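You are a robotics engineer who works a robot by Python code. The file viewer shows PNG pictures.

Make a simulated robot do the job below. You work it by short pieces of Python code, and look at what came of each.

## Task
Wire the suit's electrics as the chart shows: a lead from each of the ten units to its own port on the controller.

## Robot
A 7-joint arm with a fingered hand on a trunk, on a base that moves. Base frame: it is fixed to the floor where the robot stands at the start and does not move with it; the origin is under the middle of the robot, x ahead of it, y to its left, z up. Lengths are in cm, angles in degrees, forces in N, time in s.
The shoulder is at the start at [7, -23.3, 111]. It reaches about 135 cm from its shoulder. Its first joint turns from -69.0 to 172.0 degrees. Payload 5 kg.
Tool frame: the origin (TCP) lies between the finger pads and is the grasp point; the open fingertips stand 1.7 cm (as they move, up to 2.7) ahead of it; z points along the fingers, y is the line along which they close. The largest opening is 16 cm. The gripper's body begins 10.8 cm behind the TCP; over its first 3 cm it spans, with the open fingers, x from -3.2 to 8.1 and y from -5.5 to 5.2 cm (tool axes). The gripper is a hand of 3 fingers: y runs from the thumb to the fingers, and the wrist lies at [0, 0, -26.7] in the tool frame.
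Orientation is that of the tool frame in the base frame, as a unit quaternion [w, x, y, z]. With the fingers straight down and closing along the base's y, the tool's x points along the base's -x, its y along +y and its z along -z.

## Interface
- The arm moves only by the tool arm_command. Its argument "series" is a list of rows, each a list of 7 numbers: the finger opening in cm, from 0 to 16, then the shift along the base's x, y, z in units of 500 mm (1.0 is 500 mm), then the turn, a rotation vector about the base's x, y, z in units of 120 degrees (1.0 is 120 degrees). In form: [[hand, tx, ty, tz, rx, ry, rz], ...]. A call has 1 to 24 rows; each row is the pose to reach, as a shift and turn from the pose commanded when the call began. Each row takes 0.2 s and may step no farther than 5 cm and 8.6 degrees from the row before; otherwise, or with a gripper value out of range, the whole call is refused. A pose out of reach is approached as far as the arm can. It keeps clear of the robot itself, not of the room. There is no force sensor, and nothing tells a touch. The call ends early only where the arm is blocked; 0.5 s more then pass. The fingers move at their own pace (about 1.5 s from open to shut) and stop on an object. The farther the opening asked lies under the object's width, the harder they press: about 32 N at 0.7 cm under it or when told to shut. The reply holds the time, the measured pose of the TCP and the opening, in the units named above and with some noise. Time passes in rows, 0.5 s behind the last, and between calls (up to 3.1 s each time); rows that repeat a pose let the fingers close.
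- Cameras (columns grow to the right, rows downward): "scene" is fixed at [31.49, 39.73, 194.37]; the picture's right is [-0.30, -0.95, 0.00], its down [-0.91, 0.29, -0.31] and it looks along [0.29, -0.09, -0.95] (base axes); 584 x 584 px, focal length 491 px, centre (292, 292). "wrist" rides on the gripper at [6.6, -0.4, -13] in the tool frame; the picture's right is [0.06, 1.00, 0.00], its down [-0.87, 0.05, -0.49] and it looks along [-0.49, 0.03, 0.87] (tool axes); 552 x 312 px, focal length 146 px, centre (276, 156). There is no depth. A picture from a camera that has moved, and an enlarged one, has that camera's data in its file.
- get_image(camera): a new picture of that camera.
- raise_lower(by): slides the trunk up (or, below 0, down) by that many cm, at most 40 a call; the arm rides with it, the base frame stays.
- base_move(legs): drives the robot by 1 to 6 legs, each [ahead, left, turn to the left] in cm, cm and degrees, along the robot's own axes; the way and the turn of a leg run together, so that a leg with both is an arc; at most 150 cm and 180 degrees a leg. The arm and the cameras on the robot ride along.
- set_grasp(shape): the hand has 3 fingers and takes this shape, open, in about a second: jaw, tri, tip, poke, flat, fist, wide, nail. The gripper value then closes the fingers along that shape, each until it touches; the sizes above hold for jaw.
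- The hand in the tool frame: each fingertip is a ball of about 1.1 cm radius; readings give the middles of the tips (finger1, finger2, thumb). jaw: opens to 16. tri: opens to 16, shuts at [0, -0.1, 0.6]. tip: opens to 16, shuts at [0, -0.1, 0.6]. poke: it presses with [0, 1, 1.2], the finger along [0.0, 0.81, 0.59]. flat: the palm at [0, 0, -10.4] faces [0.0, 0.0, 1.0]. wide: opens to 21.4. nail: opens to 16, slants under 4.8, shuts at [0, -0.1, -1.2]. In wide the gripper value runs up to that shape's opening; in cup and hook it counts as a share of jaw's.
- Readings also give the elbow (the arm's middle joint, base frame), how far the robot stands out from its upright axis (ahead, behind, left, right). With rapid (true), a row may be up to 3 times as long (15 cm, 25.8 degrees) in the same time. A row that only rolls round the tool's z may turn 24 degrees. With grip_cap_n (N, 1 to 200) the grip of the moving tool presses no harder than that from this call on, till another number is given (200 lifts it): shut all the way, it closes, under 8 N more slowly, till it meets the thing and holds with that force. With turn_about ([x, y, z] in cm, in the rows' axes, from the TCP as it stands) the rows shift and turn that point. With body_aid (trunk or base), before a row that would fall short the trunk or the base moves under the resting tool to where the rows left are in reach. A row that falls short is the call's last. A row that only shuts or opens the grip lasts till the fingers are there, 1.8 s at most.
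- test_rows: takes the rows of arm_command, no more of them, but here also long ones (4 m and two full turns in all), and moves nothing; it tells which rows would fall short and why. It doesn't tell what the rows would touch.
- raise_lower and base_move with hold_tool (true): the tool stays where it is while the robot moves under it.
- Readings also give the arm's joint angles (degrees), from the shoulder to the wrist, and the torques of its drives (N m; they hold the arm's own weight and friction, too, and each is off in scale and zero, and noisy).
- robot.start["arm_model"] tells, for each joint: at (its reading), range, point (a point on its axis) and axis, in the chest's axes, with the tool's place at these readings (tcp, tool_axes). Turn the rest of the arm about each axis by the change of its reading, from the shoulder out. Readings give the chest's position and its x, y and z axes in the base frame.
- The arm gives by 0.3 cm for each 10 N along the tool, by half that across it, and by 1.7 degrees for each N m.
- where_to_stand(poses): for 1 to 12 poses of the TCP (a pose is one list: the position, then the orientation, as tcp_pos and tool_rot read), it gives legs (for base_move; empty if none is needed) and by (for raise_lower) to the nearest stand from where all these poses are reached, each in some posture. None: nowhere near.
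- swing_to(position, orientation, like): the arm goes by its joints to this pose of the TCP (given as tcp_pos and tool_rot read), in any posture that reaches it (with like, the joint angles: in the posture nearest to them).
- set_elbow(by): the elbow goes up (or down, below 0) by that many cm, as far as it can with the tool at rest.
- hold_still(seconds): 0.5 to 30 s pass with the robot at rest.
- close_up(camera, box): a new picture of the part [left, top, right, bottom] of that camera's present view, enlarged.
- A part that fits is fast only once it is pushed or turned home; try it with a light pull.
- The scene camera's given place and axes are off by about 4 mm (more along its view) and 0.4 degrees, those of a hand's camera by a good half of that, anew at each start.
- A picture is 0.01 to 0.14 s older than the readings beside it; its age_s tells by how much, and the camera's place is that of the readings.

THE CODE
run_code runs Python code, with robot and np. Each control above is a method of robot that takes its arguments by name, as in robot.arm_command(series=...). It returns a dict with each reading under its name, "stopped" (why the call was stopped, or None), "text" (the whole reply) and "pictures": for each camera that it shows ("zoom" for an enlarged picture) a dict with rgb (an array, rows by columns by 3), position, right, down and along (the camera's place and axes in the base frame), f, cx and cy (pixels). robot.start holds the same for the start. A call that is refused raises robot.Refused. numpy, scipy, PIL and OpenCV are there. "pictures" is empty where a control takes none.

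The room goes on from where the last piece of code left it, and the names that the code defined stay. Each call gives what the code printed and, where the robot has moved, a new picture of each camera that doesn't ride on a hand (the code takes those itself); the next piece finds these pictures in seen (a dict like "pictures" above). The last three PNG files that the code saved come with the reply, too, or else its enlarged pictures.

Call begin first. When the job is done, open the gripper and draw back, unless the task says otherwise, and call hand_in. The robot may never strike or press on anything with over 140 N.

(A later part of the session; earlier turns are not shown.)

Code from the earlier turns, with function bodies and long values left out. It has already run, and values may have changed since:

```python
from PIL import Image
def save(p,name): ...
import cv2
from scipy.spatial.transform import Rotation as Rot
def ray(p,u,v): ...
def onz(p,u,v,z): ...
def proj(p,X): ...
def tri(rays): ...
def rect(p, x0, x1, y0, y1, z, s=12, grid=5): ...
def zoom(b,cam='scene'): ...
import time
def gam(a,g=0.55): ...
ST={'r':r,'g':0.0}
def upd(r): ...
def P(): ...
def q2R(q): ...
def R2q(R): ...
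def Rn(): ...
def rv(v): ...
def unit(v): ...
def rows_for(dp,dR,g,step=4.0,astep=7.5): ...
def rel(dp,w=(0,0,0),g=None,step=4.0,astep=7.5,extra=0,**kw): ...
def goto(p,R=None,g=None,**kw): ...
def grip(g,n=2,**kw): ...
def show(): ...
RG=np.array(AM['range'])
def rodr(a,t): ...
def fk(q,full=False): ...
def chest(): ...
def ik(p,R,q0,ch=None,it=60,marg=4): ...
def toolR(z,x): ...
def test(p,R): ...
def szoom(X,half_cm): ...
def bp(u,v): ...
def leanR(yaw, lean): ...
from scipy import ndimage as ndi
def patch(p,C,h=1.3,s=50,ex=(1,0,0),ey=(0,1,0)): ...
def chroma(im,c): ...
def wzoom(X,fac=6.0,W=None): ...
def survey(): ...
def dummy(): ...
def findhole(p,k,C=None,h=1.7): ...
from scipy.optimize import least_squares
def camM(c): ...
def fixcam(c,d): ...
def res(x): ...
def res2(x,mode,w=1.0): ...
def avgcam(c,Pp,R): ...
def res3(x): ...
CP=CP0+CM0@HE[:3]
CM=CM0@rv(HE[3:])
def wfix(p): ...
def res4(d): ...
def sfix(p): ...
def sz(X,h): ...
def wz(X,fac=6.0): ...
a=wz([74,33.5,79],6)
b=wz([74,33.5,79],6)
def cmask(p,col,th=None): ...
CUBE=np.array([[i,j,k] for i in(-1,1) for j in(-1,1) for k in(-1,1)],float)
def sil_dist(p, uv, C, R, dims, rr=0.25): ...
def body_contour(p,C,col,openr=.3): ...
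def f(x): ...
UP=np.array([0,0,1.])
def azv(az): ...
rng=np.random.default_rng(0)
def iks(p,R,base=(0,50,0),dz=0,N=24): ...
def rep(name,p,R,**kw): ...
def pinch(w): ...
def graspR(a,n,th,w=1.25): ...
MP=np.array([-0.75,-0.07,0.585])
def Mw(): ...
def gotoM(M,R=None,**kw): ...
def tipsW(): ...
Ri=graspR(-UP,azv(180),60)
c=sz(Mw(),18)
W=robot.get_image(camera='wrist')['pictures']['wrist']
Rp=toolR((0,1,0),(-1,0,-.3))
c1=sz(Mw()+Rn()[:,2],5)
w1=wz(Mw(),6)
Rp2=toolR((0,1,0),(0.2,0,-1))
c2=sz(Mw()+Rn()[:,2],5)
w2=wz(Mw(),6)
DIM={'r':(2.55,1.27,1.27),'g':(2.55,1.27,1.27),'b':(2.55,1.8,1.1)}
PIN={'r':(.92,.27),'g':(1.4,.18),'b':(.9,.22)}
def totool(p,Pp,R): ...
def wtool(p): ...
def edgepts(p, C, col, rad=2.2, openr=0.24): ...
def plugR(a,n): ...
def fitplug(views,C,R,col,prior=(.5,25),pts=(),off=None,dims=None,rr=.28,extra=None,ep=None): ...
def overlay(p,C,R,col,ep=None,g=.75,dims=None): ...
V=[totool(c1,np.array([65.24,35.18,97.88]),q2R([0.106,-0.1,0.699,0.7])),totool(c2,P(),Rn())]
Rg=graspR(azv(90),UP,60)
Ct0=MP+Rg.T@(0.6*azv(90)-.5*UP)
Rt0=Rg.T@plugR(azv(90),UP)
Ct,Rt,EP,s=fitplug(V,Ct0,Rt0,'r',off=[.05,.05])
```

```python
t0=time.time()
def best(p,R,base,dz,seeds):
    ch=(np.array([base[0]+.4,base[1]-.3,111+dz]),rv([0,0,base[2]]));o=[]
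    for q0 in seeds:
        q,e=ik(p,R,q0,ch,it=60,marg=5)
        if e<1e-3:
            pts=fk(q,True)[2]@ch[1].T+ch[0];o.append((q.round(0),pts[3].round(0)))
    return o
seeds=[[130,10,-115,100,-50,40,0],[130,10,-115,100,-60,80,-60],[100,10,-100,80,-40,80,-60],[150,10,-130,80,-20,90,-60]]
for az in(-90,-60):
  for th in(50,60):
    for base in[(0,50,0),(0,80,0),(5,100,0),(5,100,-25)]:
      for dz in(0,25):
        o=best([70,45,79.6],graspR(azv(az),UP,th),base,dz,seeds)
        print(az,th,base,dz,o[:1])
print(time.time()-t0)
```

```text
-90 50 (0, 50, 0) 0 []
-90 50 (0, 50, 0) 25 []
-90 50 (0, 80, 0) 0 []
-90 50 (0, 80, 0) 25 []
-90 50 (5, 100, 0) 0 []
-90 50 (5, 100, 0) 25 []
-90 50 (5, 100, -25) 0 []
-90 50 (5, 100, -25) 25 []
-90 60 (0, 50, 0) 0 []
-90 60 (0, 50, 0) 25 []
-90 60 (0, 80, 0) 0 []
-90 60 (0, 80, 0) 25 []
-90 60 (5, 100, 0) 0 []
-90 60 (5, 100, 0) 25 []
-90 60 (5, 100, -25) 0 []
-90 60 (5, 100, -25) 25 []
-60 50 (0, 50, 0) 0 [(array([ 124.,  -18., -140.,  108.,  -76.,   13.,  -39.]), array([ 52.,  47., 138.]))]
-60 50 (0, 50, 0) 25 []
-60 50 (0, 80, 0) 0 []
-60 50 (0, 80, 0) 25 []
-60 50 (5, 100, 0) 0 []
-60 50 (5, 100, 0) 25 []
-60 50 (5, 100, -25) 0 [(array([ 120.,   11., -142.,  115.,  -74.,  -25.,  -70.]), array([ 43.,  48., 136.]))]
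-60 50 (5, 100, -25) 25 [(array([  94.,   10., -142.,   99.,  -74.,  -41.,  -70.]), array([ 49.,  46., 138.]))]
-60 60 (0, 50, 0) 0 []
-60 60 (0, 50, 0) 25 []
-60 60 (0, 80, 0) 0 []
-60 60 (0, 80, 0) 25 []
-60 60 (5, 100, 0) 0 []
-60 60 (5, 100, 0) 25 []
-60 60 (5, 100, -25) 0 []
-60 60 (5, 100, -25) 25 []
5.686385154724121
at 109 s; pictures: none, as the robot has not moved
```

```python
t0=time.time()
seeds=[rng.uniform(RG[:,0],RG[:,1]) for i in range(30)]
for az,th in[(-90,50),(-90,35)]:
    for base in[(0,50,0),(5,80,0),(5,110,0),(5,110,30),(5,110,-30)]:
      for dz in(0,30):
        o=best([70,45,79.6],graspR(azv(az),UP,th),base,dz,seeds)
        o=[x for x in o if x[1][2]>100]
        print(az,th,base,dz,len(o),[(a.astype(int).tolist(),b.astype(int).tolist()) for a,b in o[:2]])
print(time.time()-t0)
for th in (35,50,60):
    print(robot.where_to_stand(poses=[[70,45,80]+R2q(graspR(azv(-90),UP,th))])['text'])
```

```text
-90 50 (0, 50, 0) 0 0 []
-90 50 (0, 50, 0) 30 0 []
-90 50 (5, 80, 0) 0 0 []
-90 50 (5, 80, 0) 30 0 []
-90 50 (5, 110, 0) 0 1 [([117, -17, 141, 115, -8, 9, -32], [62, 101, 133])]
-90 50 (5, 110, 0) 30 10 [([88, -14, 142, 97, -10, 6, -15], [67, 98, 136]), ([85, -18, 135, 97, -4, 6, -11], [66, 101, 134])]
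-90 50 (5, 110, 30) 0 5 [([98, 6, 108, 123, 20, -5, -29], [75, 112, 118]), ([-20, 128, -35, 121, -70, -14, -52], [58, 61, 141])]
-90 50 (5, 110, 30) 30 9 [([85, 20, 142, 105, -9, -7, -14], [78, 101, 134]), ([79, 13, 134, 105, 2, -7, -8], [76, 107, 128])]
-90 50 (5, 110, -30) 0 0 []
-90 50 (5, 110, -30) 30 10 [([38, 20, -50, 79, -35, -106, -166], [22, 55, 101]), ([38, 20, -50, 79, -35, -106, -166], [22, 55, 101])]
-90 35 (0, 50, 0) 0 1 [([121, -7, -137, 98, -76, 31, -31], [56, 37, 137])]
-90 35 (0, 50, 0) 30 1 [([90, -7, -137, 80, -79, 10, -31], [62, 37, 139])]
-90 35 (5, 80, 0) 0 0 []
-90 35 (5, 80, 0) 30 1 [([91, 23, -137, 100, -79, -11, -37], [65, 37, 140])]
-90 35 (5, 110, 0) 0 8 [([116, -16, 129, 113, 16, 12, -35], [62, 100, 134]), ([-49, 133, 23, 109, -78, -5, -67], [44, 47, 135])]
-90 35 (5, 110, 0) 30 4 [([88, -14, 130, 98, 16, 1, -16], [67, 98, 137]), ([13, 46, -30, 96, 52, -110, 123], [24, 47, 103])]
-90 35 (5, 110, 30) 0 4 [([105, 13, 104, 121, 33, -1, -40], [76, 105, 125]), ([15, 119, -49, 118, -77, -11, -70], [44, 47, 136])]
-90 35 (5, 110, 30) 30 11 [([97, 32, 142, 106, -1, -9, -32], [79, 89, 144]), ([47, 4, 94, 103, 62, -26, 4], [62, 107, 103])]
-90 35 (5, 110, -30) 0 1 [([115, 13, -135, 91, -77, 0, -75], [39, 52, 132])]
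-90 35 (5, 110, -30) 30 2 [([90, 10, -137, 75, -69, -14, -75], [44, 53, 139]), ([41, 21, -61, 79, 51, -105, 117], [23, 54, 102])]
26.675222396850586
legs: []
by: 0.0
legs: []
by: 0.0
legs: [[7.5, 7.5, 0.0]]
by: 0.0
at 112 s; pictures: scene
```

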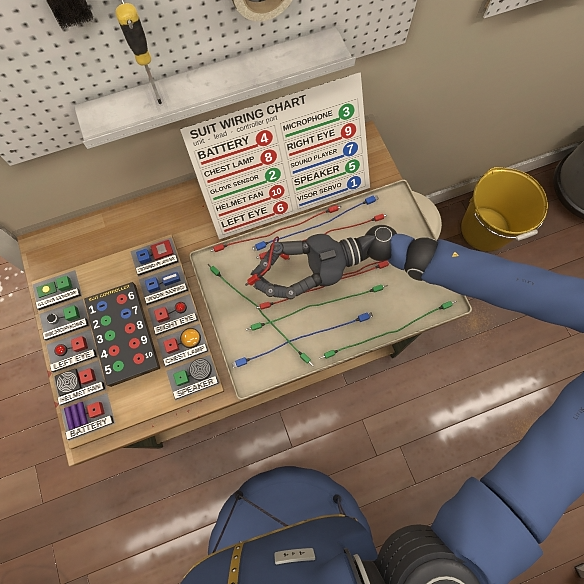

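```python
def insR(Rt,naz=180,tilt=0): return plugR(-UP,azv(naz))@Rt.T
Ri=insR(Rt)
gotoM([68,34,100],Rp,step=3,astep=6);gotoM([70,30,100],Ri,step=3,astep=6)
gotoM([71,28,110],Ri,step=1.5);upd(robot.hold_still(seconds=2));show()
W=wfix(robot.get_image(camera='wrist')['pictures']['wrist']);save(W,'W.png')
c=sz([72,25,90],22);save(c,'c.png')
```

```text
t 127.1 tcp [70.05, 27.61, 110.03] q [0.265, -0.277, 0.923, -0.022] g 0.0 [[1.51, 0.51, 0.41], [-1.5, 0.59, 0.46], [0.01, -0.64, 0.34]] 
  j [140.2, 49.5, -111.8, 126.8, -71.1, 7.7, 44.3] elb [32.95, -13.83, 140.8] base [-0.09, 49.65, -0.3] trunk [-50.6, 43.4]
at 127 s; pictures: scene, W.png, c.png
```

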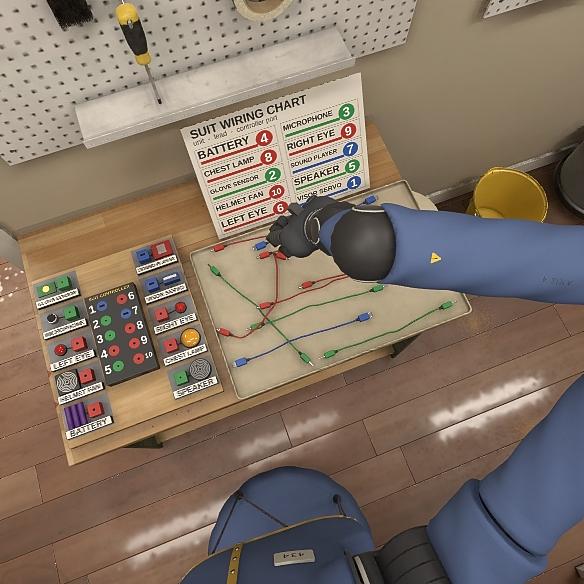

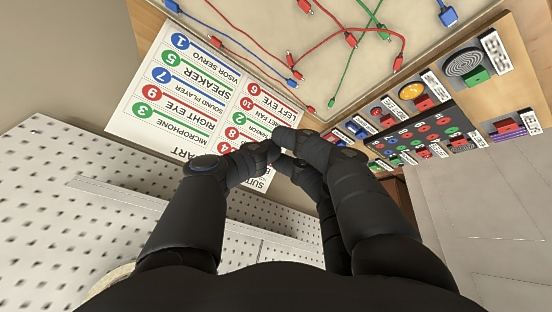

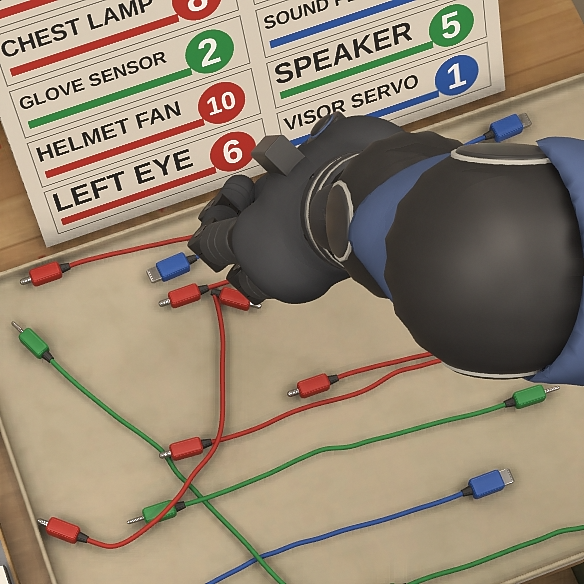

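```python
MIS=['red lead slipped from pinch at ~t=120 and fell ~25 cm into the tray']
goto([62,-5,105],leanR(180,0),g=1.8);show()
def topview(x0,x1,y0,y1,z=79.1,s=20):
    C=[(x0+x1)/2,(y0+y1)/2,z];S=sfix(robot.start['pictures']['scene'])
    uv=proj(S,np.array([[x,y,z] for x in(x0,x1) for y in(y0,y1)]));lo=uv.min(0);hi=uv.max(0);m=(lo+hi)/2;h=(hi-lo).max()/2
    p=sfix(zoom(np.clip([m[0]-h,m[1]-h,m[0]+h,m[1]+h],0,584)));return rect(p,x0,x1,y0,y1,z,s),p
im,p=topview(46,88,10,52,s=20);Image.fromarray(im).save('t.png')
```

```text
t 129.5 tcp [62.98, -2.16, 105.34] q [0.025, -0.024, 0.999, 0.0] g 1.64 [[1.5, 1.92, 0.7], [-1.5, 2.01, 0.74], [0.0, -2.14, 0.53]] 
  j [159.0, 56.8, -146.4, 110.4, -83.7, 29.7, 35.4] elb [21.57, -19.64, 140.93] base [-0.09, 49.65, -0.3] trunk [-50.6, 43.4]
at 129 s; pictures: scene, t.png
```

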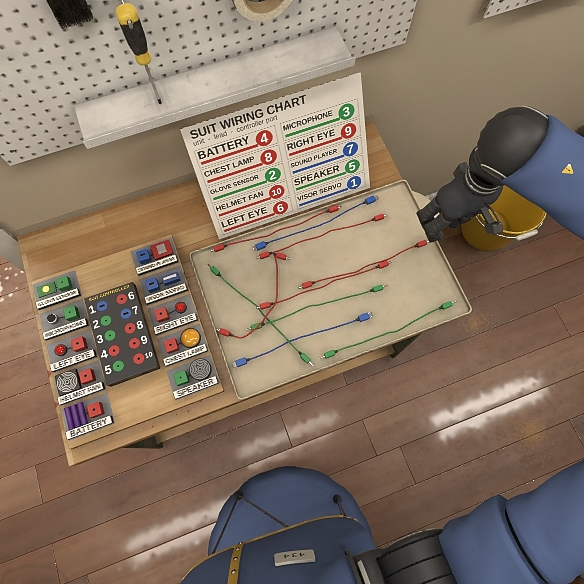

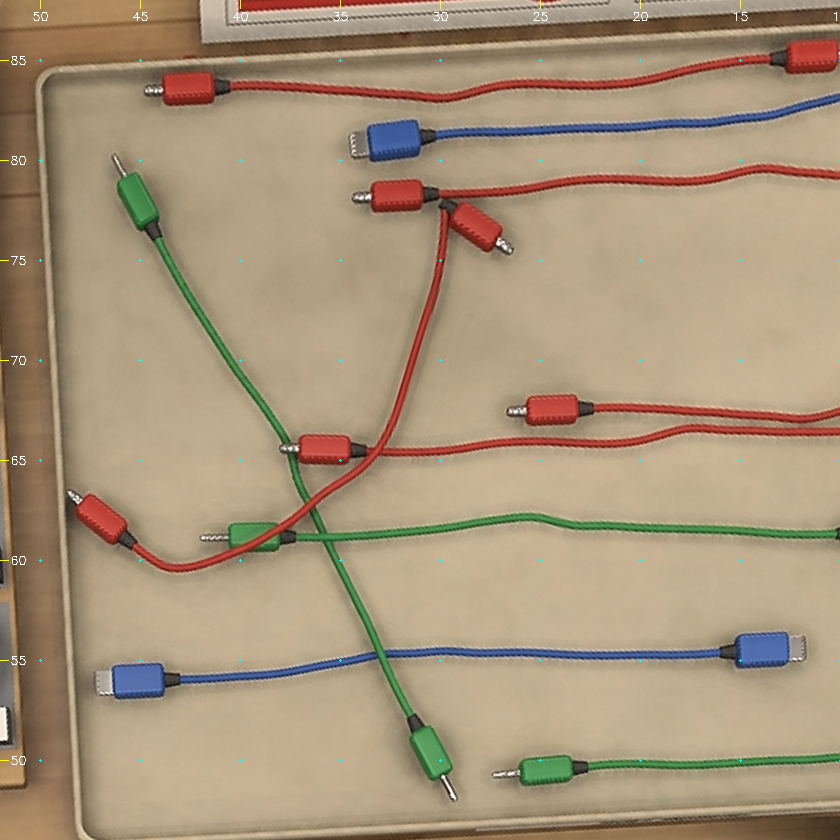

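```python
_goto=goto
def goto(p,R=None,g=None,chk=True,**kw):
    if R is None:R=Rn()
    r=_goto(p,R,g,**kw)
    e=np.linalg.norm(P()-p);ea=np.degrees(Rot.from_matrix(R@Rn().T).magnitude())
    if chk and (e>1.0 or ea>2.5): raise RuntimeError('fell short %.1f cm %.1f deg; j %s'%(e,ea,ST['r']['joint angles']))
    return r
R=graspR(azv(90),UP,50)
gotoM([70,22,95],R,g=0.7);gotoM([73,22,82],R);gotoM([73,22,80.2],R,step=.6);show()
z=80.2
for i in range(10):
    r=rel([0,0,-.1]);z-=.1
    print(round(z,2),Mw(),tipsW()[1:,2],r['fingertips'][1:],r['joint torques'][:5],r['tool_rot'])
rel([0,0,3],step=1);print(Mw())
```

```text
t 134.6 tcp [72.57, 22.02, 81.11] q [-0.201, 0.486, 0.765, 0.372] g 0.65 [[1.5, 1.41, 0.49], [-1.57, 1.37, 0.57], [-0.01, -1.52, 0.49]] 
  j [106.1, 66.6, -119.0, 107.3, -34.9, 35.2, 117.5] elb [31.57, -23.93, 117.39] base [-0.09, 49.65, -0.3] trunk [-50.6, 43.4]
80.1 [72.87 22.07 80.04] [80.03 80.05] [[-1.57, 1.37, 0.57], [-0.01, -1.52, 0.49]] [40.76, -7.81, 17.16, -4.32, 2.49] [-0.201, 0.486, 0.766, 0.371]
80.0 [72.99 22.09 80.01] [80.   80.02] [[-1.57, 1.37, 0.57], [-0.01, -1.52, 0.49]] [40.49, -7.86, 16.92, -4.52, 2.7] [-0.201, 0.486, 0.766, 0.371]
79.9 [72.86 22.12 79.82] [79.81 79.83] [[-1.57, 1.37, 0.57], [-0.01, -1.52, 0.49]] [41.1, -7.61, 17.71, -4.86, 2.6] [-0.201, 0.486, 0.766, 0.371]
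79.8 [72.89 22.05 79.84] [79.84 79.85] [[-1.57, 1.37, 0.57], [-0.01, -1.52, 0.49]] [38.3, -7.51, 17.09, -4.26, 2.33] [-0.2, 0.486, 0.765, 0.372]
79.7 [72.78 22.23 79.72] [79.72 79.79] [[-1.57, 1.37, 0.57], [-0.04, -1.48, 0.39]] [38.87, -7.39, 16.4, -3.63, 1.97] [-0.201, 0.486, 0.765, 0.372]
79.6 [72.79 22.23 79.72] [79.72 79.79] [[-1.57, 1.37, 0.57], [-0.04, -1.48, 0.39]] [38.6, -8.0, 15.28, -3.97, 1.97] [-0.201, 0.486, 0.765, 0.372]
79.5 [72.79 22.25 79.7 ] [79.69 79.77] [[-1.57, 1.37, 0.57], [-0.04, -1.48, 0.39]] [36.15, -7.79, 13.92, -5.92, 1.34] [-0.202, 0.487, 0.764, 0.373]
79.4 [72.84 22.13 79.84] [79.84 79.88] [[-1.57, 1.37, 0.57], [-0.02, -1.52, 0.46]] [32.73, -7.96, 13.07, -6.44, 0.96] [-0.203, 0.486, 0.764, 0.371]
79.3 [72.92 22.18 79.67] [79.66 79.73] [[-1.57, 1.37, 0.57], [-0.06, -1.57, 0.33]] [31.64, -5.6, 12.9, -6.62, 0.26] [-0.202, 0.486, 0.764, 0.373]
79.2 [72.88 22.13 79.69] [79.68 79.72] [[-1.57, 1.37, 0.57], [-0.09, -1.31, 0.51]] [28.39, -7.0, 11.15, -6.57, -0.16] [-0.203, 0.486, 0.764, 0.373]
[72.83 22.12 82.11]
at 141 s; pictures: scene
```

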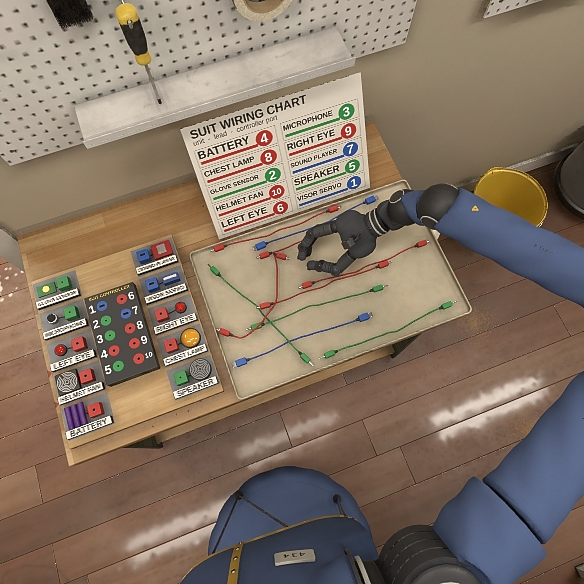

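```python
def Jv(pt=None):
    c,C=chest();t,Rt_,pts,axs=fk(ST['r']['joint angles'],True)
    X=t+Rt_@(MP if pt is None else pt)
    return (np.cross(axs,X-pts)/100)@C.T
TN=np.array([1.0,.7,.6,.6,.15,.15,.08])
def tq(): return np.array(ST['r']['joint torques'])
def Fz(t0,d=UP):
    j=Jv()@d/TN; return float(-(j@((tq()-t0)/TN))/(j@j))
def probe(step=.08,n=15,lim=6,d=-UP,show_=True):
    rel(d*step);t0=tq();p0=Mw();out=[]
    for i in range(n):
        rel(d*step);f=Fz(t0,-d);out.append((round(float(Mw()[2]),2),round(f,1)))
        if f>lim:break
    if show_:print(out)
    return out
for th in(68,60,35,0):
    R=graspR(azv(90 if th>20 else 180),UP,th)
    gotoM([73,21,85],R);gotoM([73,21,81.2],R);gotoM([73,21,80.3 if th!=68 else 80.6],R,step=.5)
    print(th);probe();print(tipsW()[:,2]);rel([0,0,4])
```

```text
68
[(80.53, -0.7), (80.6, -0.2), (80.44, 0.2), (80.39, -0.2), (80.29, -0.1), (80.07, -0.9), (80.05, -0.0), (79.91, -0.2), (79.84, 0.1), (79.84, 0.2), (79.84, 0.7), (79.8, 0.9), (79.71, 1.1), (79.48, 3.2), (79.48, 2.7)]
[82.   79.44 79.46]
60
[(79.96, 0.3), (79.83, 0.2), (79.7, 1.7), (79.65, 2.7), (79.63, 3.8), (79.63, 6.4)]
[82.   79.6  79.69]
35
[(80.06, -0.2), (79.92, 0.1), (79.89, 0.8), (79.96, 2.5), (79.96, 2.1), (79.96, 4.0), (79.96, 4.7), (79.94, 6.7)]
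[81.56 79.96 79.99]
0
[(80.09, 0.4), (79.93, -0.9), (79.88, -1.5), (79.88, 1.2), (79.85, 2.0), (79.84, 1.9), (79.84, 1.0), (79.81, 5.1), (79.8, 5.4), (79.83, 10.4)]
[79.93 79.92 79.87]
at 180 s; pictures: scene
```

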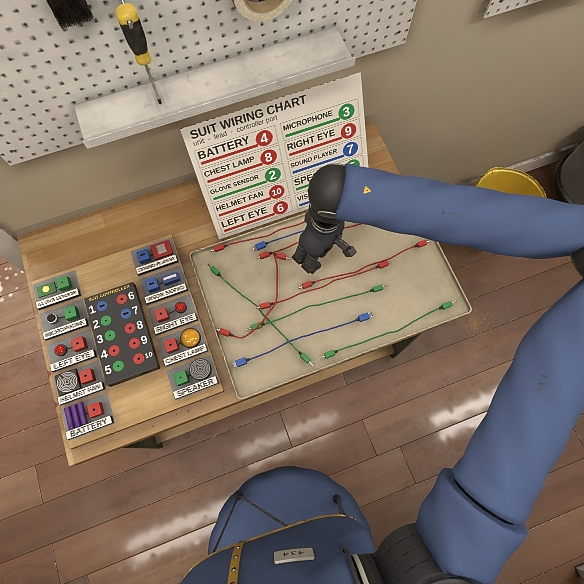

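```python
gotoM([62,30,92],leanR(180,10),g=10)
goto([62,44,88],leanR(180,-25));b1=wz([54,45.2,79],6);g1=wz([78,45.2,79],6)
goto([53,42,85],leanR(180,30));b2=wz([54,45.2,79],6);Wb=wz([55,55,80],2)
goto([60,42,92],leanR(180,20));goto([78,40,87],leanR(200,25));g2=wz([78,45.2,79],6)
goto([66,30,100],leanR(180,15));goto([68,5,100],leanR(180,15),g=1.8)
b3=sz([54,45.2,79],11.5);g3=sz([78,45.2,79],11.5)
for col,views,C0,az in(('b',[b1,b2,b3],[54,45.1,79.1],90),('g',[g1,g2,g3],[78,45.1,79.1],27)):
    cts=[body_contour(p,np.array(C0),col) for p in views]
    def f(x):
        R=rv([0,0,x[3]]);return np.concatenate([sil_dist(p,ct,x[:3],R,x[4:7],x[7]) for p,ct in zip(views,cts)])
    s=least_squares(f,np.r_[C0,az,2.6,1.5,1.1,.25],loss='soft_l1',f_scale=.02);print(col,s.x,s.fun.std())
    ims=[overlay(p,s.x[:3],rv([0,0,s.x[3]]),col,dims=s.x[4:7]) for p in views[:2]]
    Image.fromarray(np.hstack(ims)).save(col+'.png')
save(Wb,'W.png')
```

```text
Traceback (most recent call last):
  File "code31", line 4, in <module>
    goto([53,42,85],leanR(180,30));b2=wz([54,45.2,79],6);Wb=wz([55,55,80],2)
    ~~~~^^^^^^^^^^^^^^^^^^^^^^^^^^
  File "code29", line 7, in goto
    if chk and (e>1.0 or ea>2.5): raise RuntimeError('fell short %.1f cm %.1f deg; j %s'%(e,ea,ST['r']['joint angles']))
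                                  ^^^^^^^^^^^^^^^^^^^^^^^^^^^^^^^^^^^^^^^^^^^^^^^^^^^^^^^^^^^^^^^^^^^^^^^^^^^^^^^^^^^^^^
RuntimeError: fell short 1.7 cm 8.6 deg; j [127.3, 23.5, -115.1, 144.2, -67.3, -6.3, 116.2]
at 185 s; pictures: scene, 285_zoom.png, 287_zoom.png
```

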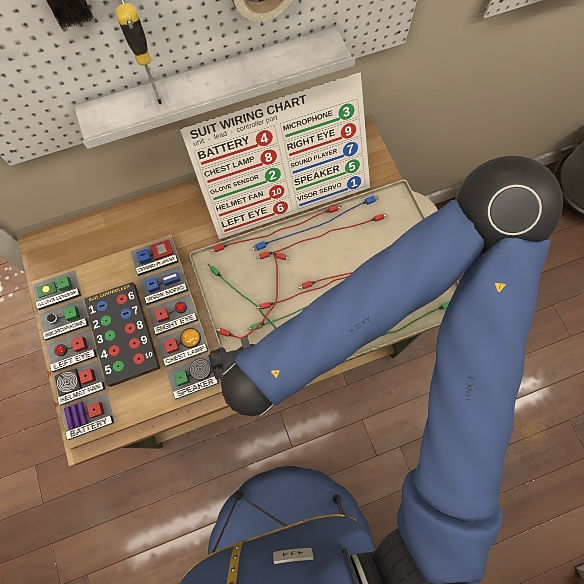

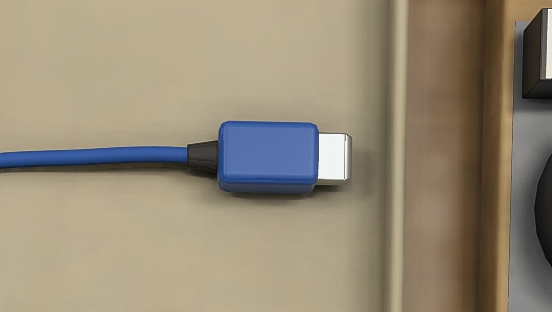

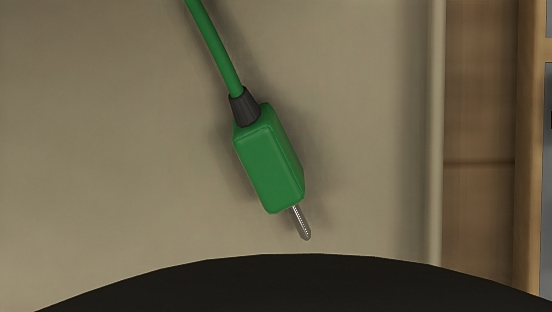

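```python
b2=wz([54,45.2,79],6);Wb=wz([55,55,80],2)
rel([6,0,8]);upd(robot.base_move(legs=[[-15,5,0]]));show()
goto([66,40,95],leanR(180,20));goto([78,40,87],leanR(200,25));g2=wz([78,45.2,79],6)
goto([66,30,100],leanR(180,15));goto([62,8,100],leanR(180,15),g=1.8);show()
b3=sz([54,45.2,79],11.5);g3=sz([78,45.2,79],11.5)
for col,views,C0,az in(('b',[b1,b2,b3],[54,45.1,79.1],90),('g',[g1,g2,g3],[78,45.1,79.1],27)):
    cts=[body_contour(p,np.array(C0),col) for p in views]
    def f(x):
        R=rv([0,0,x[3]]);return np.concatenate([sil_dist(p,ct,x[:3],R,x[4:7],x[7]) for p,ct in zip(views,cts)])
    s=least_squares(f,np.r_[C0,az,2.6,1.5,1.1,.25],loss='soft_l1',f_scale=.02);print(col,s.x,s.fun.std())
    ims=[overlay(p,s.x[:3],rv([0,0,s.x[3]]),col,dims=s.x[4:7]) for p in views[:2]]
    Image.fromarray(np.hstack(ims)).save(col+'.png')
save(Wb,'W.png')
```

```text
t 187.9 tcp [45.5, 47.25, 93.37] q [0.185, 0.003, 0.983, 0.002] g 9.82 [[1.52, 6.0, 0.7], [-1.52, 5.98, 0.72], [-0.03, -6.21, 0.39]] 
  j [132.1, 28.0, -112.6, 136.0, -68.3, 3.7, 105.0] elb [30.67, 8.03, 143.63] base [-15.14, 54.75, -0.6] trunk [-49.0, 45.0]
t 195.6 tcp [61.78, 7.8, 100.01] q [0.128, 0.003, 0.992, -0.003] g 1.78 [[1.5, 1.93, 0.55], [-1.5, 1.91, 0.65], [0.06, -2.08, 0.47]] 
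  j [139.7, 55.8, -129.4, 104.8, -76.4, 15.3, 44.0] elb [15.33, -13.24, 134.4] base [-15.12, 54.74, -0.7] trunk [-49.0, 45.0]
b [53.92 45.04 79.14 92.85  2.53  1.47  1.23  0.24] 0.039502521460718074
Traceback (most recent call last):
  File "code32", line 12, in <module>
    ims=[overlay(p,s.x[:3],rv([0,0,s.x[3]]),col,dims=s.x[4:7]) for p in views[:2]]
         ~~~~~~~^^^^^^^^^^^^^^^^^^^^^^^^^^^^^^^^^^^^^^^^^^^^^^
  File "code24", line 49, in overlay
    im=gam(p['rgb'],g).copy();dims=dims or DIM[col]
                                   ^^^^^^^^^^^^^^^^
ValueError: The truth value of an array with more than one element is ambiguous. Use a.any() or a.all()
at 196 s; pictures: scene, 299_zoom.png, 302_zoom.png, 303_zoom.png
```

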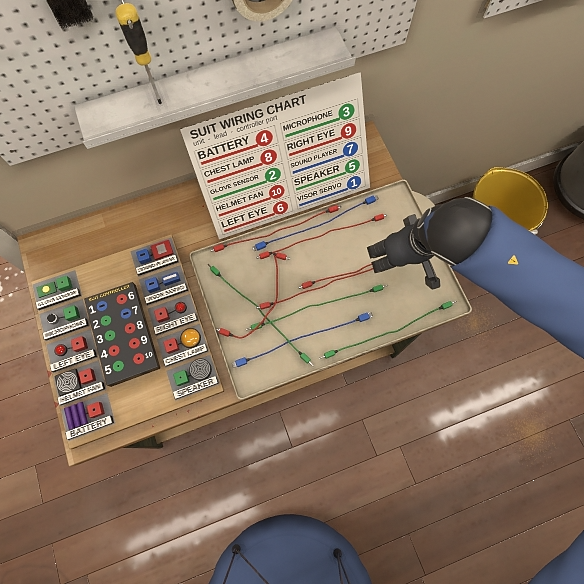

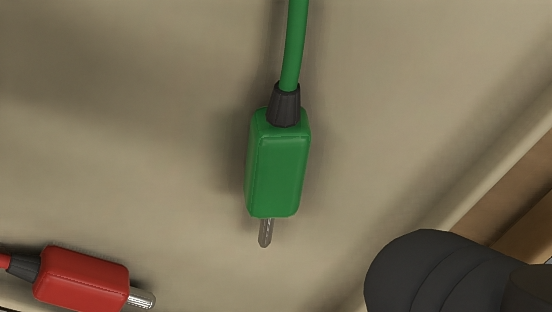

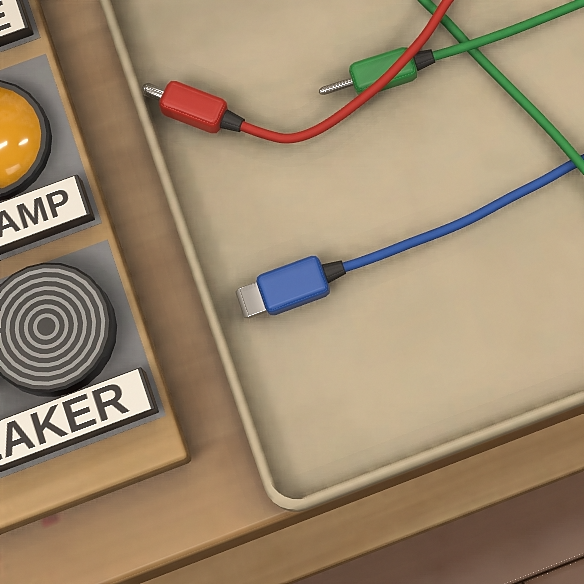

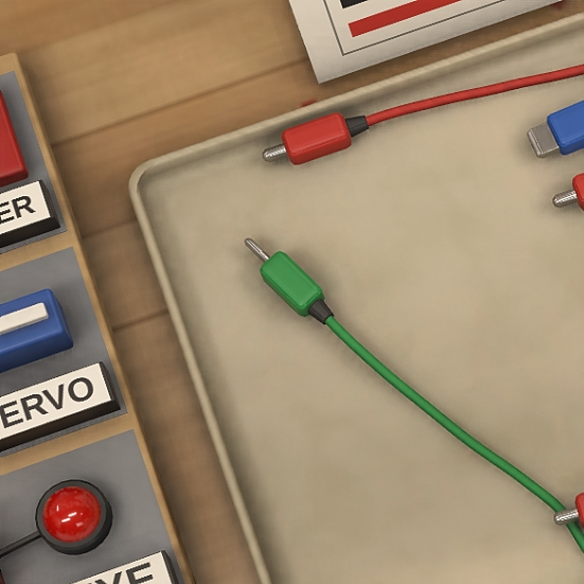

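```python
def shiftcam(p,d):
    o=dict(p);o['position']=np.array(p['position'])+d;return o
for col,views,C0,az in(('b',[b1,b2,b3],[54,45.1,79.1],90),('g',[g1,g2,g3],[78,45.1,79.1],27),('r',[a,b,c if False else a],[73.84,34.2,79.1],90))[:2]:
    cts=[body_contour(p,np.array(C0),col) for p in views]
    def f(x):
        R=rv([0,0,x[3]]);D=np.r_[x[8:14],0,0,0].reshape(3,3)
        return np.r_[np.concatenate([sil_dist(shiftcam(p,d),ct,x[:3],R,x[4:7],x[7]) for p,ct,d in zip(views,cts,D)]),x[8:14]*.5]
    s=least_squares(f,np.r_[C0,az,2.6,1.5,1.1,.25,np.zeros(6)],loss='soft_l1',f_scale=.02);print(col,s.x,s.fun.std())
    ims=[overlay(shiftcam(p,d),s.x[:3],rv([0,0,s.x[3]]),col,dims=tuple(s.x[4:7])) for p,d in zip(views[:2],s.x[8:14].reshape(2,3))]
    Image.fromarray(np.hstack(ims)).save(col+'.png')
save(Wb,'W.png')
```

```text
b [53.99 45.09 78.95 92.93  2.56  1.46  1.31  0.25  0.17  0.07  0.07 -0.02  0.   -0.02] 0.023690704358459498
g [77.76 45.08 79.59 27.9   2.36  1.23  0.73  0.12  0.14  0.01 -0.04 -0.07 -0.06  0.14] 0.03956235595070435
at 196 s; pictures: b.png, g.png, W.png
```

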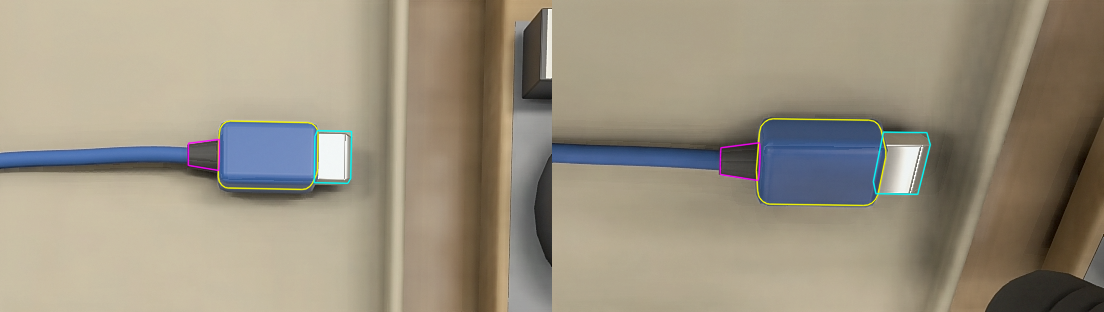

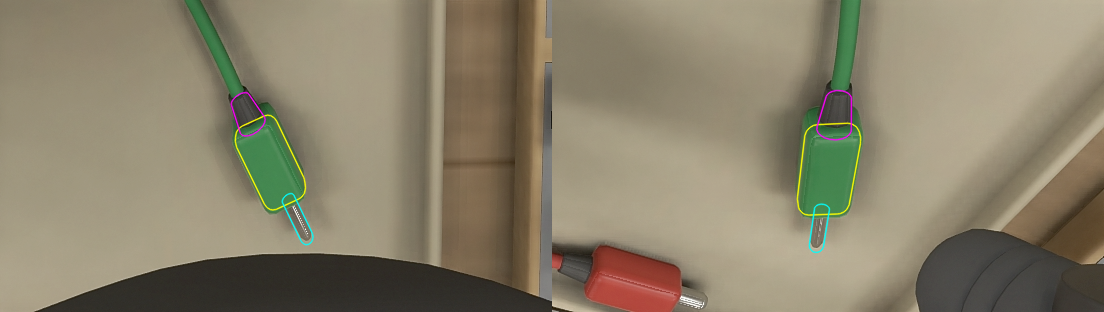

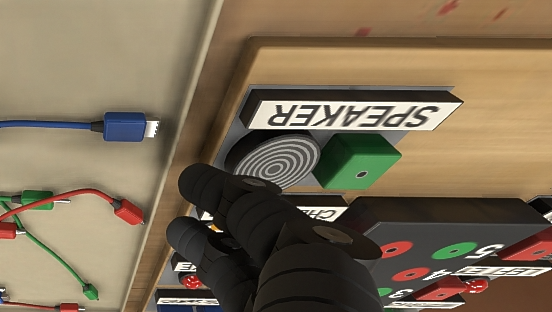

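```python
def crop(p,C,h,size=300):
    uv=proj(p,C);s=p['f']/((np.array(C)-p['position'])@p['along']);k=size/(2*h*s)
    M=np.array([[k,0,size/2-k*uv[0]+(k-1)/2],[0,k,size/2-k*uv[1]+(k-1)/2]])
    o=dict(p);o['rgb']=cv2.warpAffine(p['rgb'],M,(size,size),flags=cv2.INTER_CUBIC,borderMode=cv2.BORDER_REPLICATE)
    o['f']=p['f']*k;o['cx']=k*(p['cx']-uv[0])+size/2;o['cy']=k*(p['cy']-uv[1])+size/2;return o
rows=[]
for col,views,C0 in(('b',[b1,b2,b3],[54,45.1,79.1]),('g',[g1,g2,g3],[77.8,45.1,79.1])):
    ims=[]
    for p in views:
        q=crop(p,C0,2.6);im=gam(q['rgb'],.75).copy()
        for u in body_contour(q,np.array(C0),col):cv2.circle(im,(int(u[0]),int(u[1])),1,(255,255,0),-1)
        ims.append(im)
    rows.append(np.hstack(ims))
Image.fromarray(np.vstack(rows)).save('m.png')
print(crop(g2,[77.8,45.1,79.1],2.6)['rgb'][150,100:200:4].tolist())
print(crop(b1,[54,45.1,79.1],2.6)['rgb'][170:220:2,150].tolist())
```

```text
[[74, 69, 52], [72, 65, 51], [69, 62, 49], [57, 63, 42], [58, 85, 49], [62, 91, 53], [42, 91, 44], [35, 89, 40], [45, 101, 50], [42, 103, 50], [41, 104, 51], [43, 106, 53], [44, 105, 53], [44, 106, 54], [44, 105, 52], [44, 106, 54], [46, 107, 53], [43, 106, 51], [43, 107, 54], [44, 108, 54], [44, 107, 53], [48, 110, 57], [49, 110, 58], [42, 99, 49], [76, 102, 67]]
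[[82, 109, 168], [64, 95, 157], [52, 84, 147], [36, 69, 130], [38, 72, 133], [50, 82, 140], [36, 61, 106], [40, 55, 85], [56, 64, 84], [56, 63, 79], [53, 60, 75], [48, 55, 71], [46, 53, 68], [44, 49, 59], [41, 40, 41], [43, 39, 30], [49, 44, 34], [54, 49, 39], [68, 63, 51], [80, 75, 62], [94, 88, 73], [102, 95, 79], [110, 102, 84], [119, 110, 90], [137, 128, 106]]
at 196 s; pictures: m.png
```

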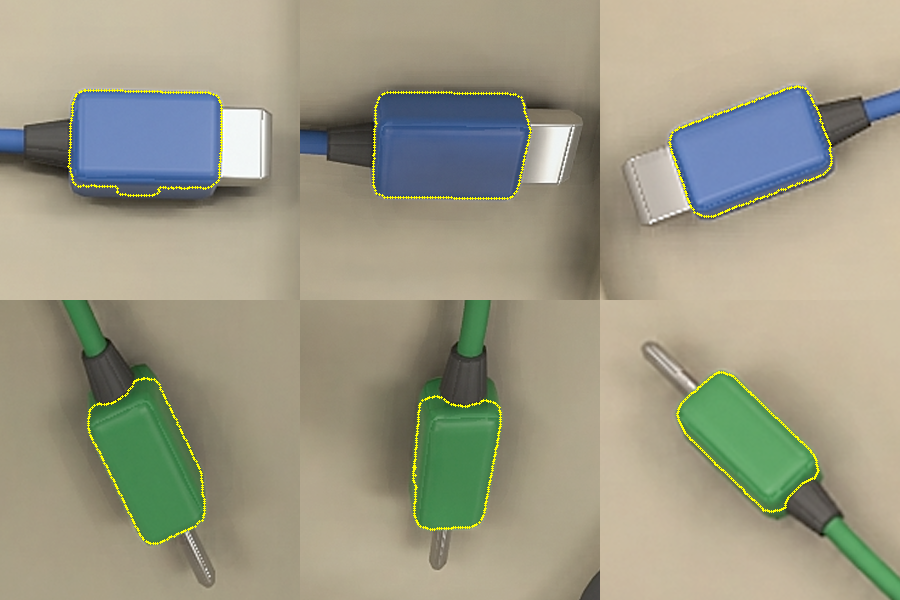

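```python
ZF=78.45
DIM={'r':(2.58,1.24,1.26),'g':(2.58,1.24,1.26),'b':(2.58,1.6,1.24)}
PIN={'r':(.92,.27),'g':(1.4,.18),'b':(.88,.22)}
def cmask(p,col,th=None):
    im=cv2.GaussianBlur(p['rgb'],(0,0),0.7).astype(float)+4;r,g,bb=im[...,0],im[...,1],im[...,2]
    if col=='r': m=((r-g)/(r+g)>.3)&((r-g)>1.6*(g-bb))
    elif col=='g': m=((g-r)/(g+r)>.11)&(g-bb>8)
    else: m=((bb-r)/(bb+r)>.11)&(bb-r>16)
    return m&(im.max(2)>28)
def locate(col,xy,az,zs=ZF,p=None,free_z=False):
    C0=np.array([xy[0],xy[1],zs+.63])
    if p is None:p=sz(C0,11)
    q=crop(p,C0,3,300);ct=body_contour(q,C0,col)
    c0=onz(q,*ct.mean(0),C0[2]);best=None
    for da in(0,-30,30):
        f=lambda x:sil_dist(q,ct,np.array([x[0],x[1],C0[2]]),rv([0,0,x[2]]),DIM[col],.28)
        s=least_squares(f,[c0[0],c0[1],az+da],loss='cauchy',f_scale=.04,x_scale=[.1,.1,5])
        if best is None or s.cost<best.cost:best=s
    x=best.x;C=np.array([x[0],x[1],C0[2]]);A=az+((x[2]-az+90)%180-90)
    ST['loc']=overlay(q,C,rv([0,0,A]),col)
    print('plug',col,C,'az %.1f'%A,'err %.3f'%np.median(np.abs(best.fun)))
    return C,A
def pressR(az,th=75,al=5):
    a=azv(az);t=np.radians(th);al=np.radians(al)
    z=np.sin(t)*a-np.cos(t)*UP;u=np.cos(t)*a+np.sin(t)*UP;b=np.cross(z,u)
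    return np.stack([np.cos(al)*u-np.sin(al)*b,np.sin(al)*u+np.cos(al)*b,z],1)
def gotoTip(i,X,R,**kw): return goto(np.array(X)-R@np.array(ST['r']['fingertips'][i]),R,**kw)
C,A=locate('r',(62,46.8),47);l0=ST['loc']
R=pressR(60)
gotoTip(1,[62,35,95],R,g=1.0);gotoTip(1,C+[0,0,6],R);gotoTip(1,C+[0,0,2.8],R,step=1.5);gotoTip(1,C+[0,0,2.4],R);show();print(tipsW())
probe(.08,12,2.5);print(tipsW())
w=wz(C,3);Image.fromarray(np.hstack([l0,w['rgb'][:300]])).save('w.png')
```

```text
plug r [62.02 46.92 79.08] az 51.5 err 0.031
t 203.5 tcp [60.43, 47.55, 82.93] q [-0.28, 0.67, 0.423, 0.542] g 0.98 [[1.48, 1.57, 0.66], [-1.45, 1.54, 0.6], [-0.03, -1.7, 0.53]] 
  j [83.9, 61.6, -107.0, 121.9, 2.9, -2.3, 160.7] elb [20.89, -16.32, 105.75] base [-15.12, 54.74, -0.6] trunk [-49.7, 44.3]
[[62.2  47.73 84.32]
 [61.98 46.92 81.51]
 [59.21 48.81 82.62]]
[(81.94, -0.2), (81.85, 0.2), (81.82, -0.3), (81.7, -0.4), (81.7, -0.2), (81.57, -0.2), (81.55, -0.2), (81.38, -0.2), (81.32, 0.7), (81.32, 0.4), (81.29, 3.5)]
[[62.29 47.77 83.56]
 [62.08 46.96 80.75]
 [59.3  48.85 81.86]]
at 210 s; pictures: scene, w.png
```

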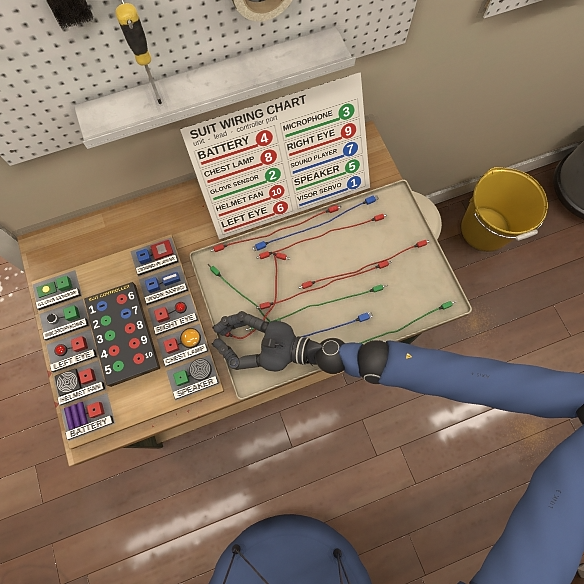

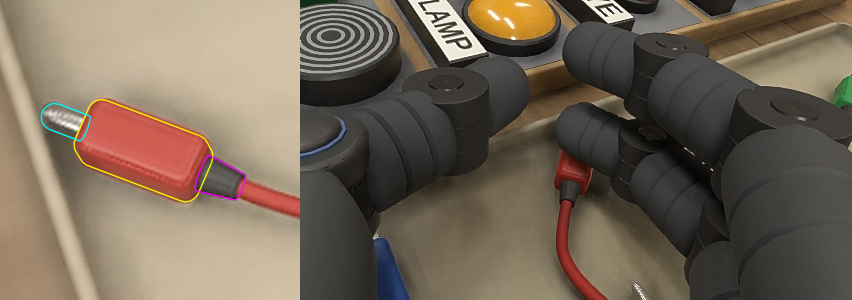

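```python
rel([3.2,-2.6,0],step=.4);w=wz(tipsW()[1],3);print(tipsW()[1])
rel([0,0,4]);rel([0,-14,8]);
C,A=locate('r',(65,44.5),50)
im,p=topview(50,80,28,52,s=16);Image.fromarray(im).save('t.png');Image.fromarray(np.hstack([ST['loc'],w['rgb'][:300]])).save('w.png')
```

```text
[65.28 44.31 80.53]
plug r [61.88 47.75 79.08] az -35.0 err 0.041
at 214 s; pictures: scene, t.png, w.png
```

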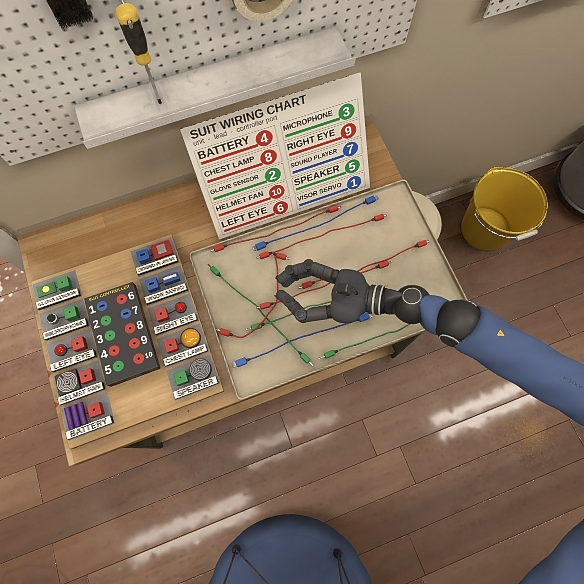

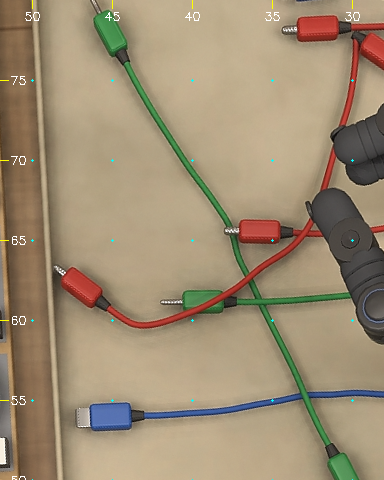

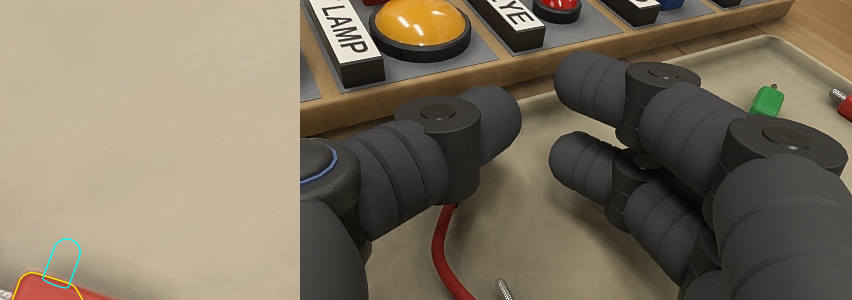

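```python
def touchdown(lim=3.0,step=.08,n=12,show_=False):
    o=probe(step,n,lim,show_=show_);return o
R=graspR(azv(88),UP,68)
gotoTip(2,[59,43,88],R,g=2.5);gotoTip(2,[58.9,45.7,81.5],R);gotoTip(2,[58.9,45.7,80.0],R,step=.6);print(tipsW())
w0=wz([61.5,46,79],3)
gotoTip(2,[58.9,45.7,79.62],R,step=.3)
rel([2.8,-.2,0],step=.3);print(tipsW());w1=wz([62.5,46,79],3)
Image.fromarray(np.hstack([w0['rgb'],w1['rgb']])).save('w.png')
```

```text
[[62.33 46.9  83.13]
 [63.54 45.69 80.71]
 [58.65 45.7  79.94]]
[[65.55 46.84 82.79]
 [66.77 45.64 80.38]
 [61.88 45.61 79.59]]
at 221 s; pictures: scene, w.png
```

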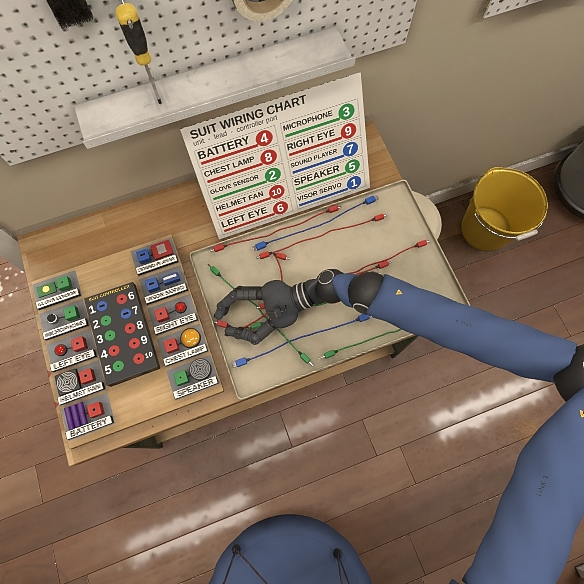

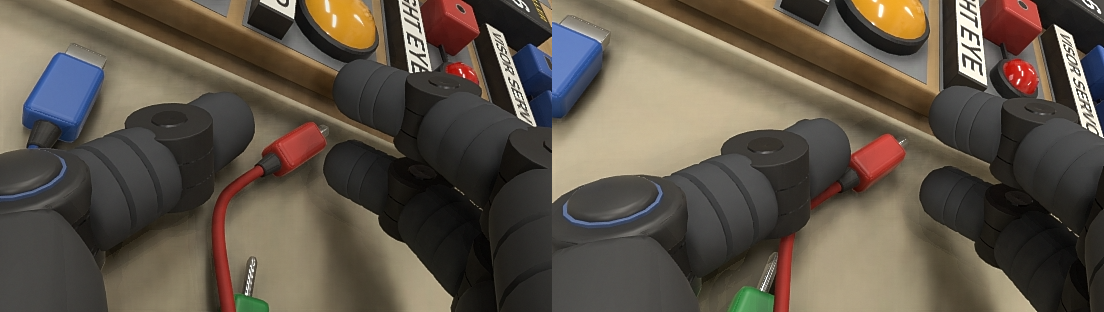

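```python
rel([2.6,-1.6,0],step=.3);rel([-.5,.2,0]);rel([0,0,3],step=1.5)
w1=wz([66.5,45,79],4)
rel([0,-10,6])
C,A=locate('r',(66.7,45.5),60);l0=ST['loc'];C2,A2=locate('r',C,A,p=w1)
im,p=topview(55,80,28,52,s=16);Image.fromarray(im).save('t.png');Image.fromarray(np.hstack([l0,ST['loc']])).save('w.png')
```

```text
plug r [66.94 45.11 79.08] az 37.8 err 0.008
plug r [67.13 45.22 79.08] az 39.5 err 0.007
at 226 s; pictures: scene, t.png, w.png
```

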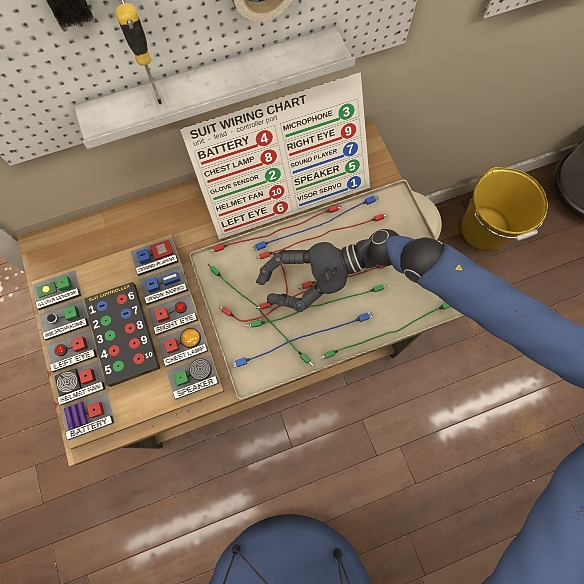

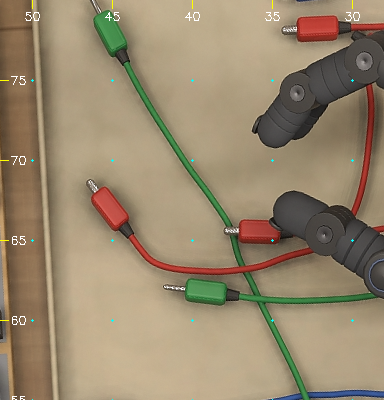

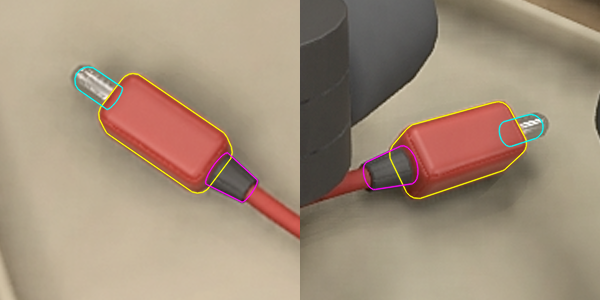

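```python
PIN['r']=(.98,.27)
WP={'r':1.1,'g':1.1,'b':1.45}
def sgoto(p,R=None,g=None,**kw):
    if R is None:R=Rn()
    t=test(p,R)
    if 'every row' not in t: raise RuntimeError('not tried: '+t[:300])
    return goto(p,R,g,**kw)
def sgotoM(M,R=None,**kw):
    if R is None:R=Rn()
    return sgoto(np.array(M)-R@MP,R,**kw)
def hover(col,C,A,th=70,zs=ZF,h=3.0):
    a=azv(A);R=graspR(a,UP,th,WP[col]);M=np.array([C[0],C[1],zs+1.1])-.6*a
    g=1.9+(WP[col]-1.1)
    if np.linalg.norm(Mw()-M)>9 or np.degrees(Rot.from_matrix(R@Rn().T).magnitude())>15:
        if Mw()[2]<zs+9: rel([0,0,zs+11-Mw()[2]])
        sgotoM(M+[0,0,10],R,g=g)
    sgotoM(M+[0,0,h+1],R,g=g);gotoM(M+[0,0,h]-1.5*a,R)
    w=wz(C,5);C2,A2=locate(col,C,A,zs,p=w)
    ST['pick']=dict(col=col,C=C2,A=A2,th=th,zs=zs);return C2,A2
def pinchdown(gq=0.1,back=.6,press=.12):
    k=ST['pick'];col=k['col'];a=azv(k['A']);R=graspR(a,UP,k['th'],WP[col]);zs=k['zs'];dw=WP[col]-1.1
    M=np.array([k['C'][0],k['C'][1],zs+1.1])-back*a
    gotoM(M+[0,0,1.6],R,step=1.0);e=M+[0,0,1.6]-Mw();rel(e*[.5,.5,.5]+[0,0,-.9],step=.5)
    t0=tq();rel([0,0,-.37],step=.2);f1=Fz(t0);tp=tipsW()
    ST['pre']=wz(M,6)
    rel([0,0,-.2],g=1.0+dw,extra=1,grip_cap_n=200);f2=Fz(t0)
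    rel([0,0,-.13-press],g=gq+dw,extra=4);f3=Fz(t0)
    print('M',M,'now',Mw(),'F %.1f %.1f %.1f'%(f1,f2,f3),'T z open %.2f'%tp[2,2],'tips z',tipsW()[1:,2],ST['r']['fingertips'])
    ST['Ct']=Rn().T@(k['C']-P());ST['Rt']=Rn().T@plugR(a,UP);ST['col']=col
C,A=hover('r',C2,A2);l0=ST['loc'];show()
pinchdown();w1=wz(Mw(),6)
rel([0,0,2],step=.5);w2=wz(Mw(),6);print(ST['r']['fingertips'])
upd(robot.hold_still(seconds=20));w3=wz(Mw(),6);print(ST['r']['fingertips'])
Image.fromarray(gam(np.vstack([np.hstack([ST['pre']['rgb'],w1['rgb']]),np.hstack([w2['rgb'],w3['rgb']])]),.75)).save('w.png')
```

```text
plug r [67.31 45.27 79.08] az 41.9 err 0.070
t 229.7 tcp [65.11, 44.0, 83.36] q [-0.038, 0.69, 0.442, 0.572] g 2.04 [[1.45, 2.06, 0.59], [-1.42, 1.96, 0.56], [-0.05, -2.18, 0.48]] 
  j [81.3, 59.8, -103.8, 125.5, 1.0, -30.7, 143.8] elb [22.6, -15.52, 107.06] base [-15.12, 54.74, -0.6] trunk [-51.5, 42.5]
M [66.86 44.87 79.55] now [66.97 44.86 79.88] F 0.4 0.3 6.8 T z open 79.63 tips z [79.98 80.24] [[1.52, 0.12, 0.11], [-1.47, 1.48, 0.62], [-0.03, -0.84, 0.23]]
[[1.56, 0.56, 0.52], [-1.52, 0.09, 0.4], [-0.01, -0.59, 0.29]]
[[1.49, 0.39, 0.5], [-1.52, 0.09, 0.4], [-0.06, -0.32, 0.32]]
at 256 s; pictures: scene, w.png
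```

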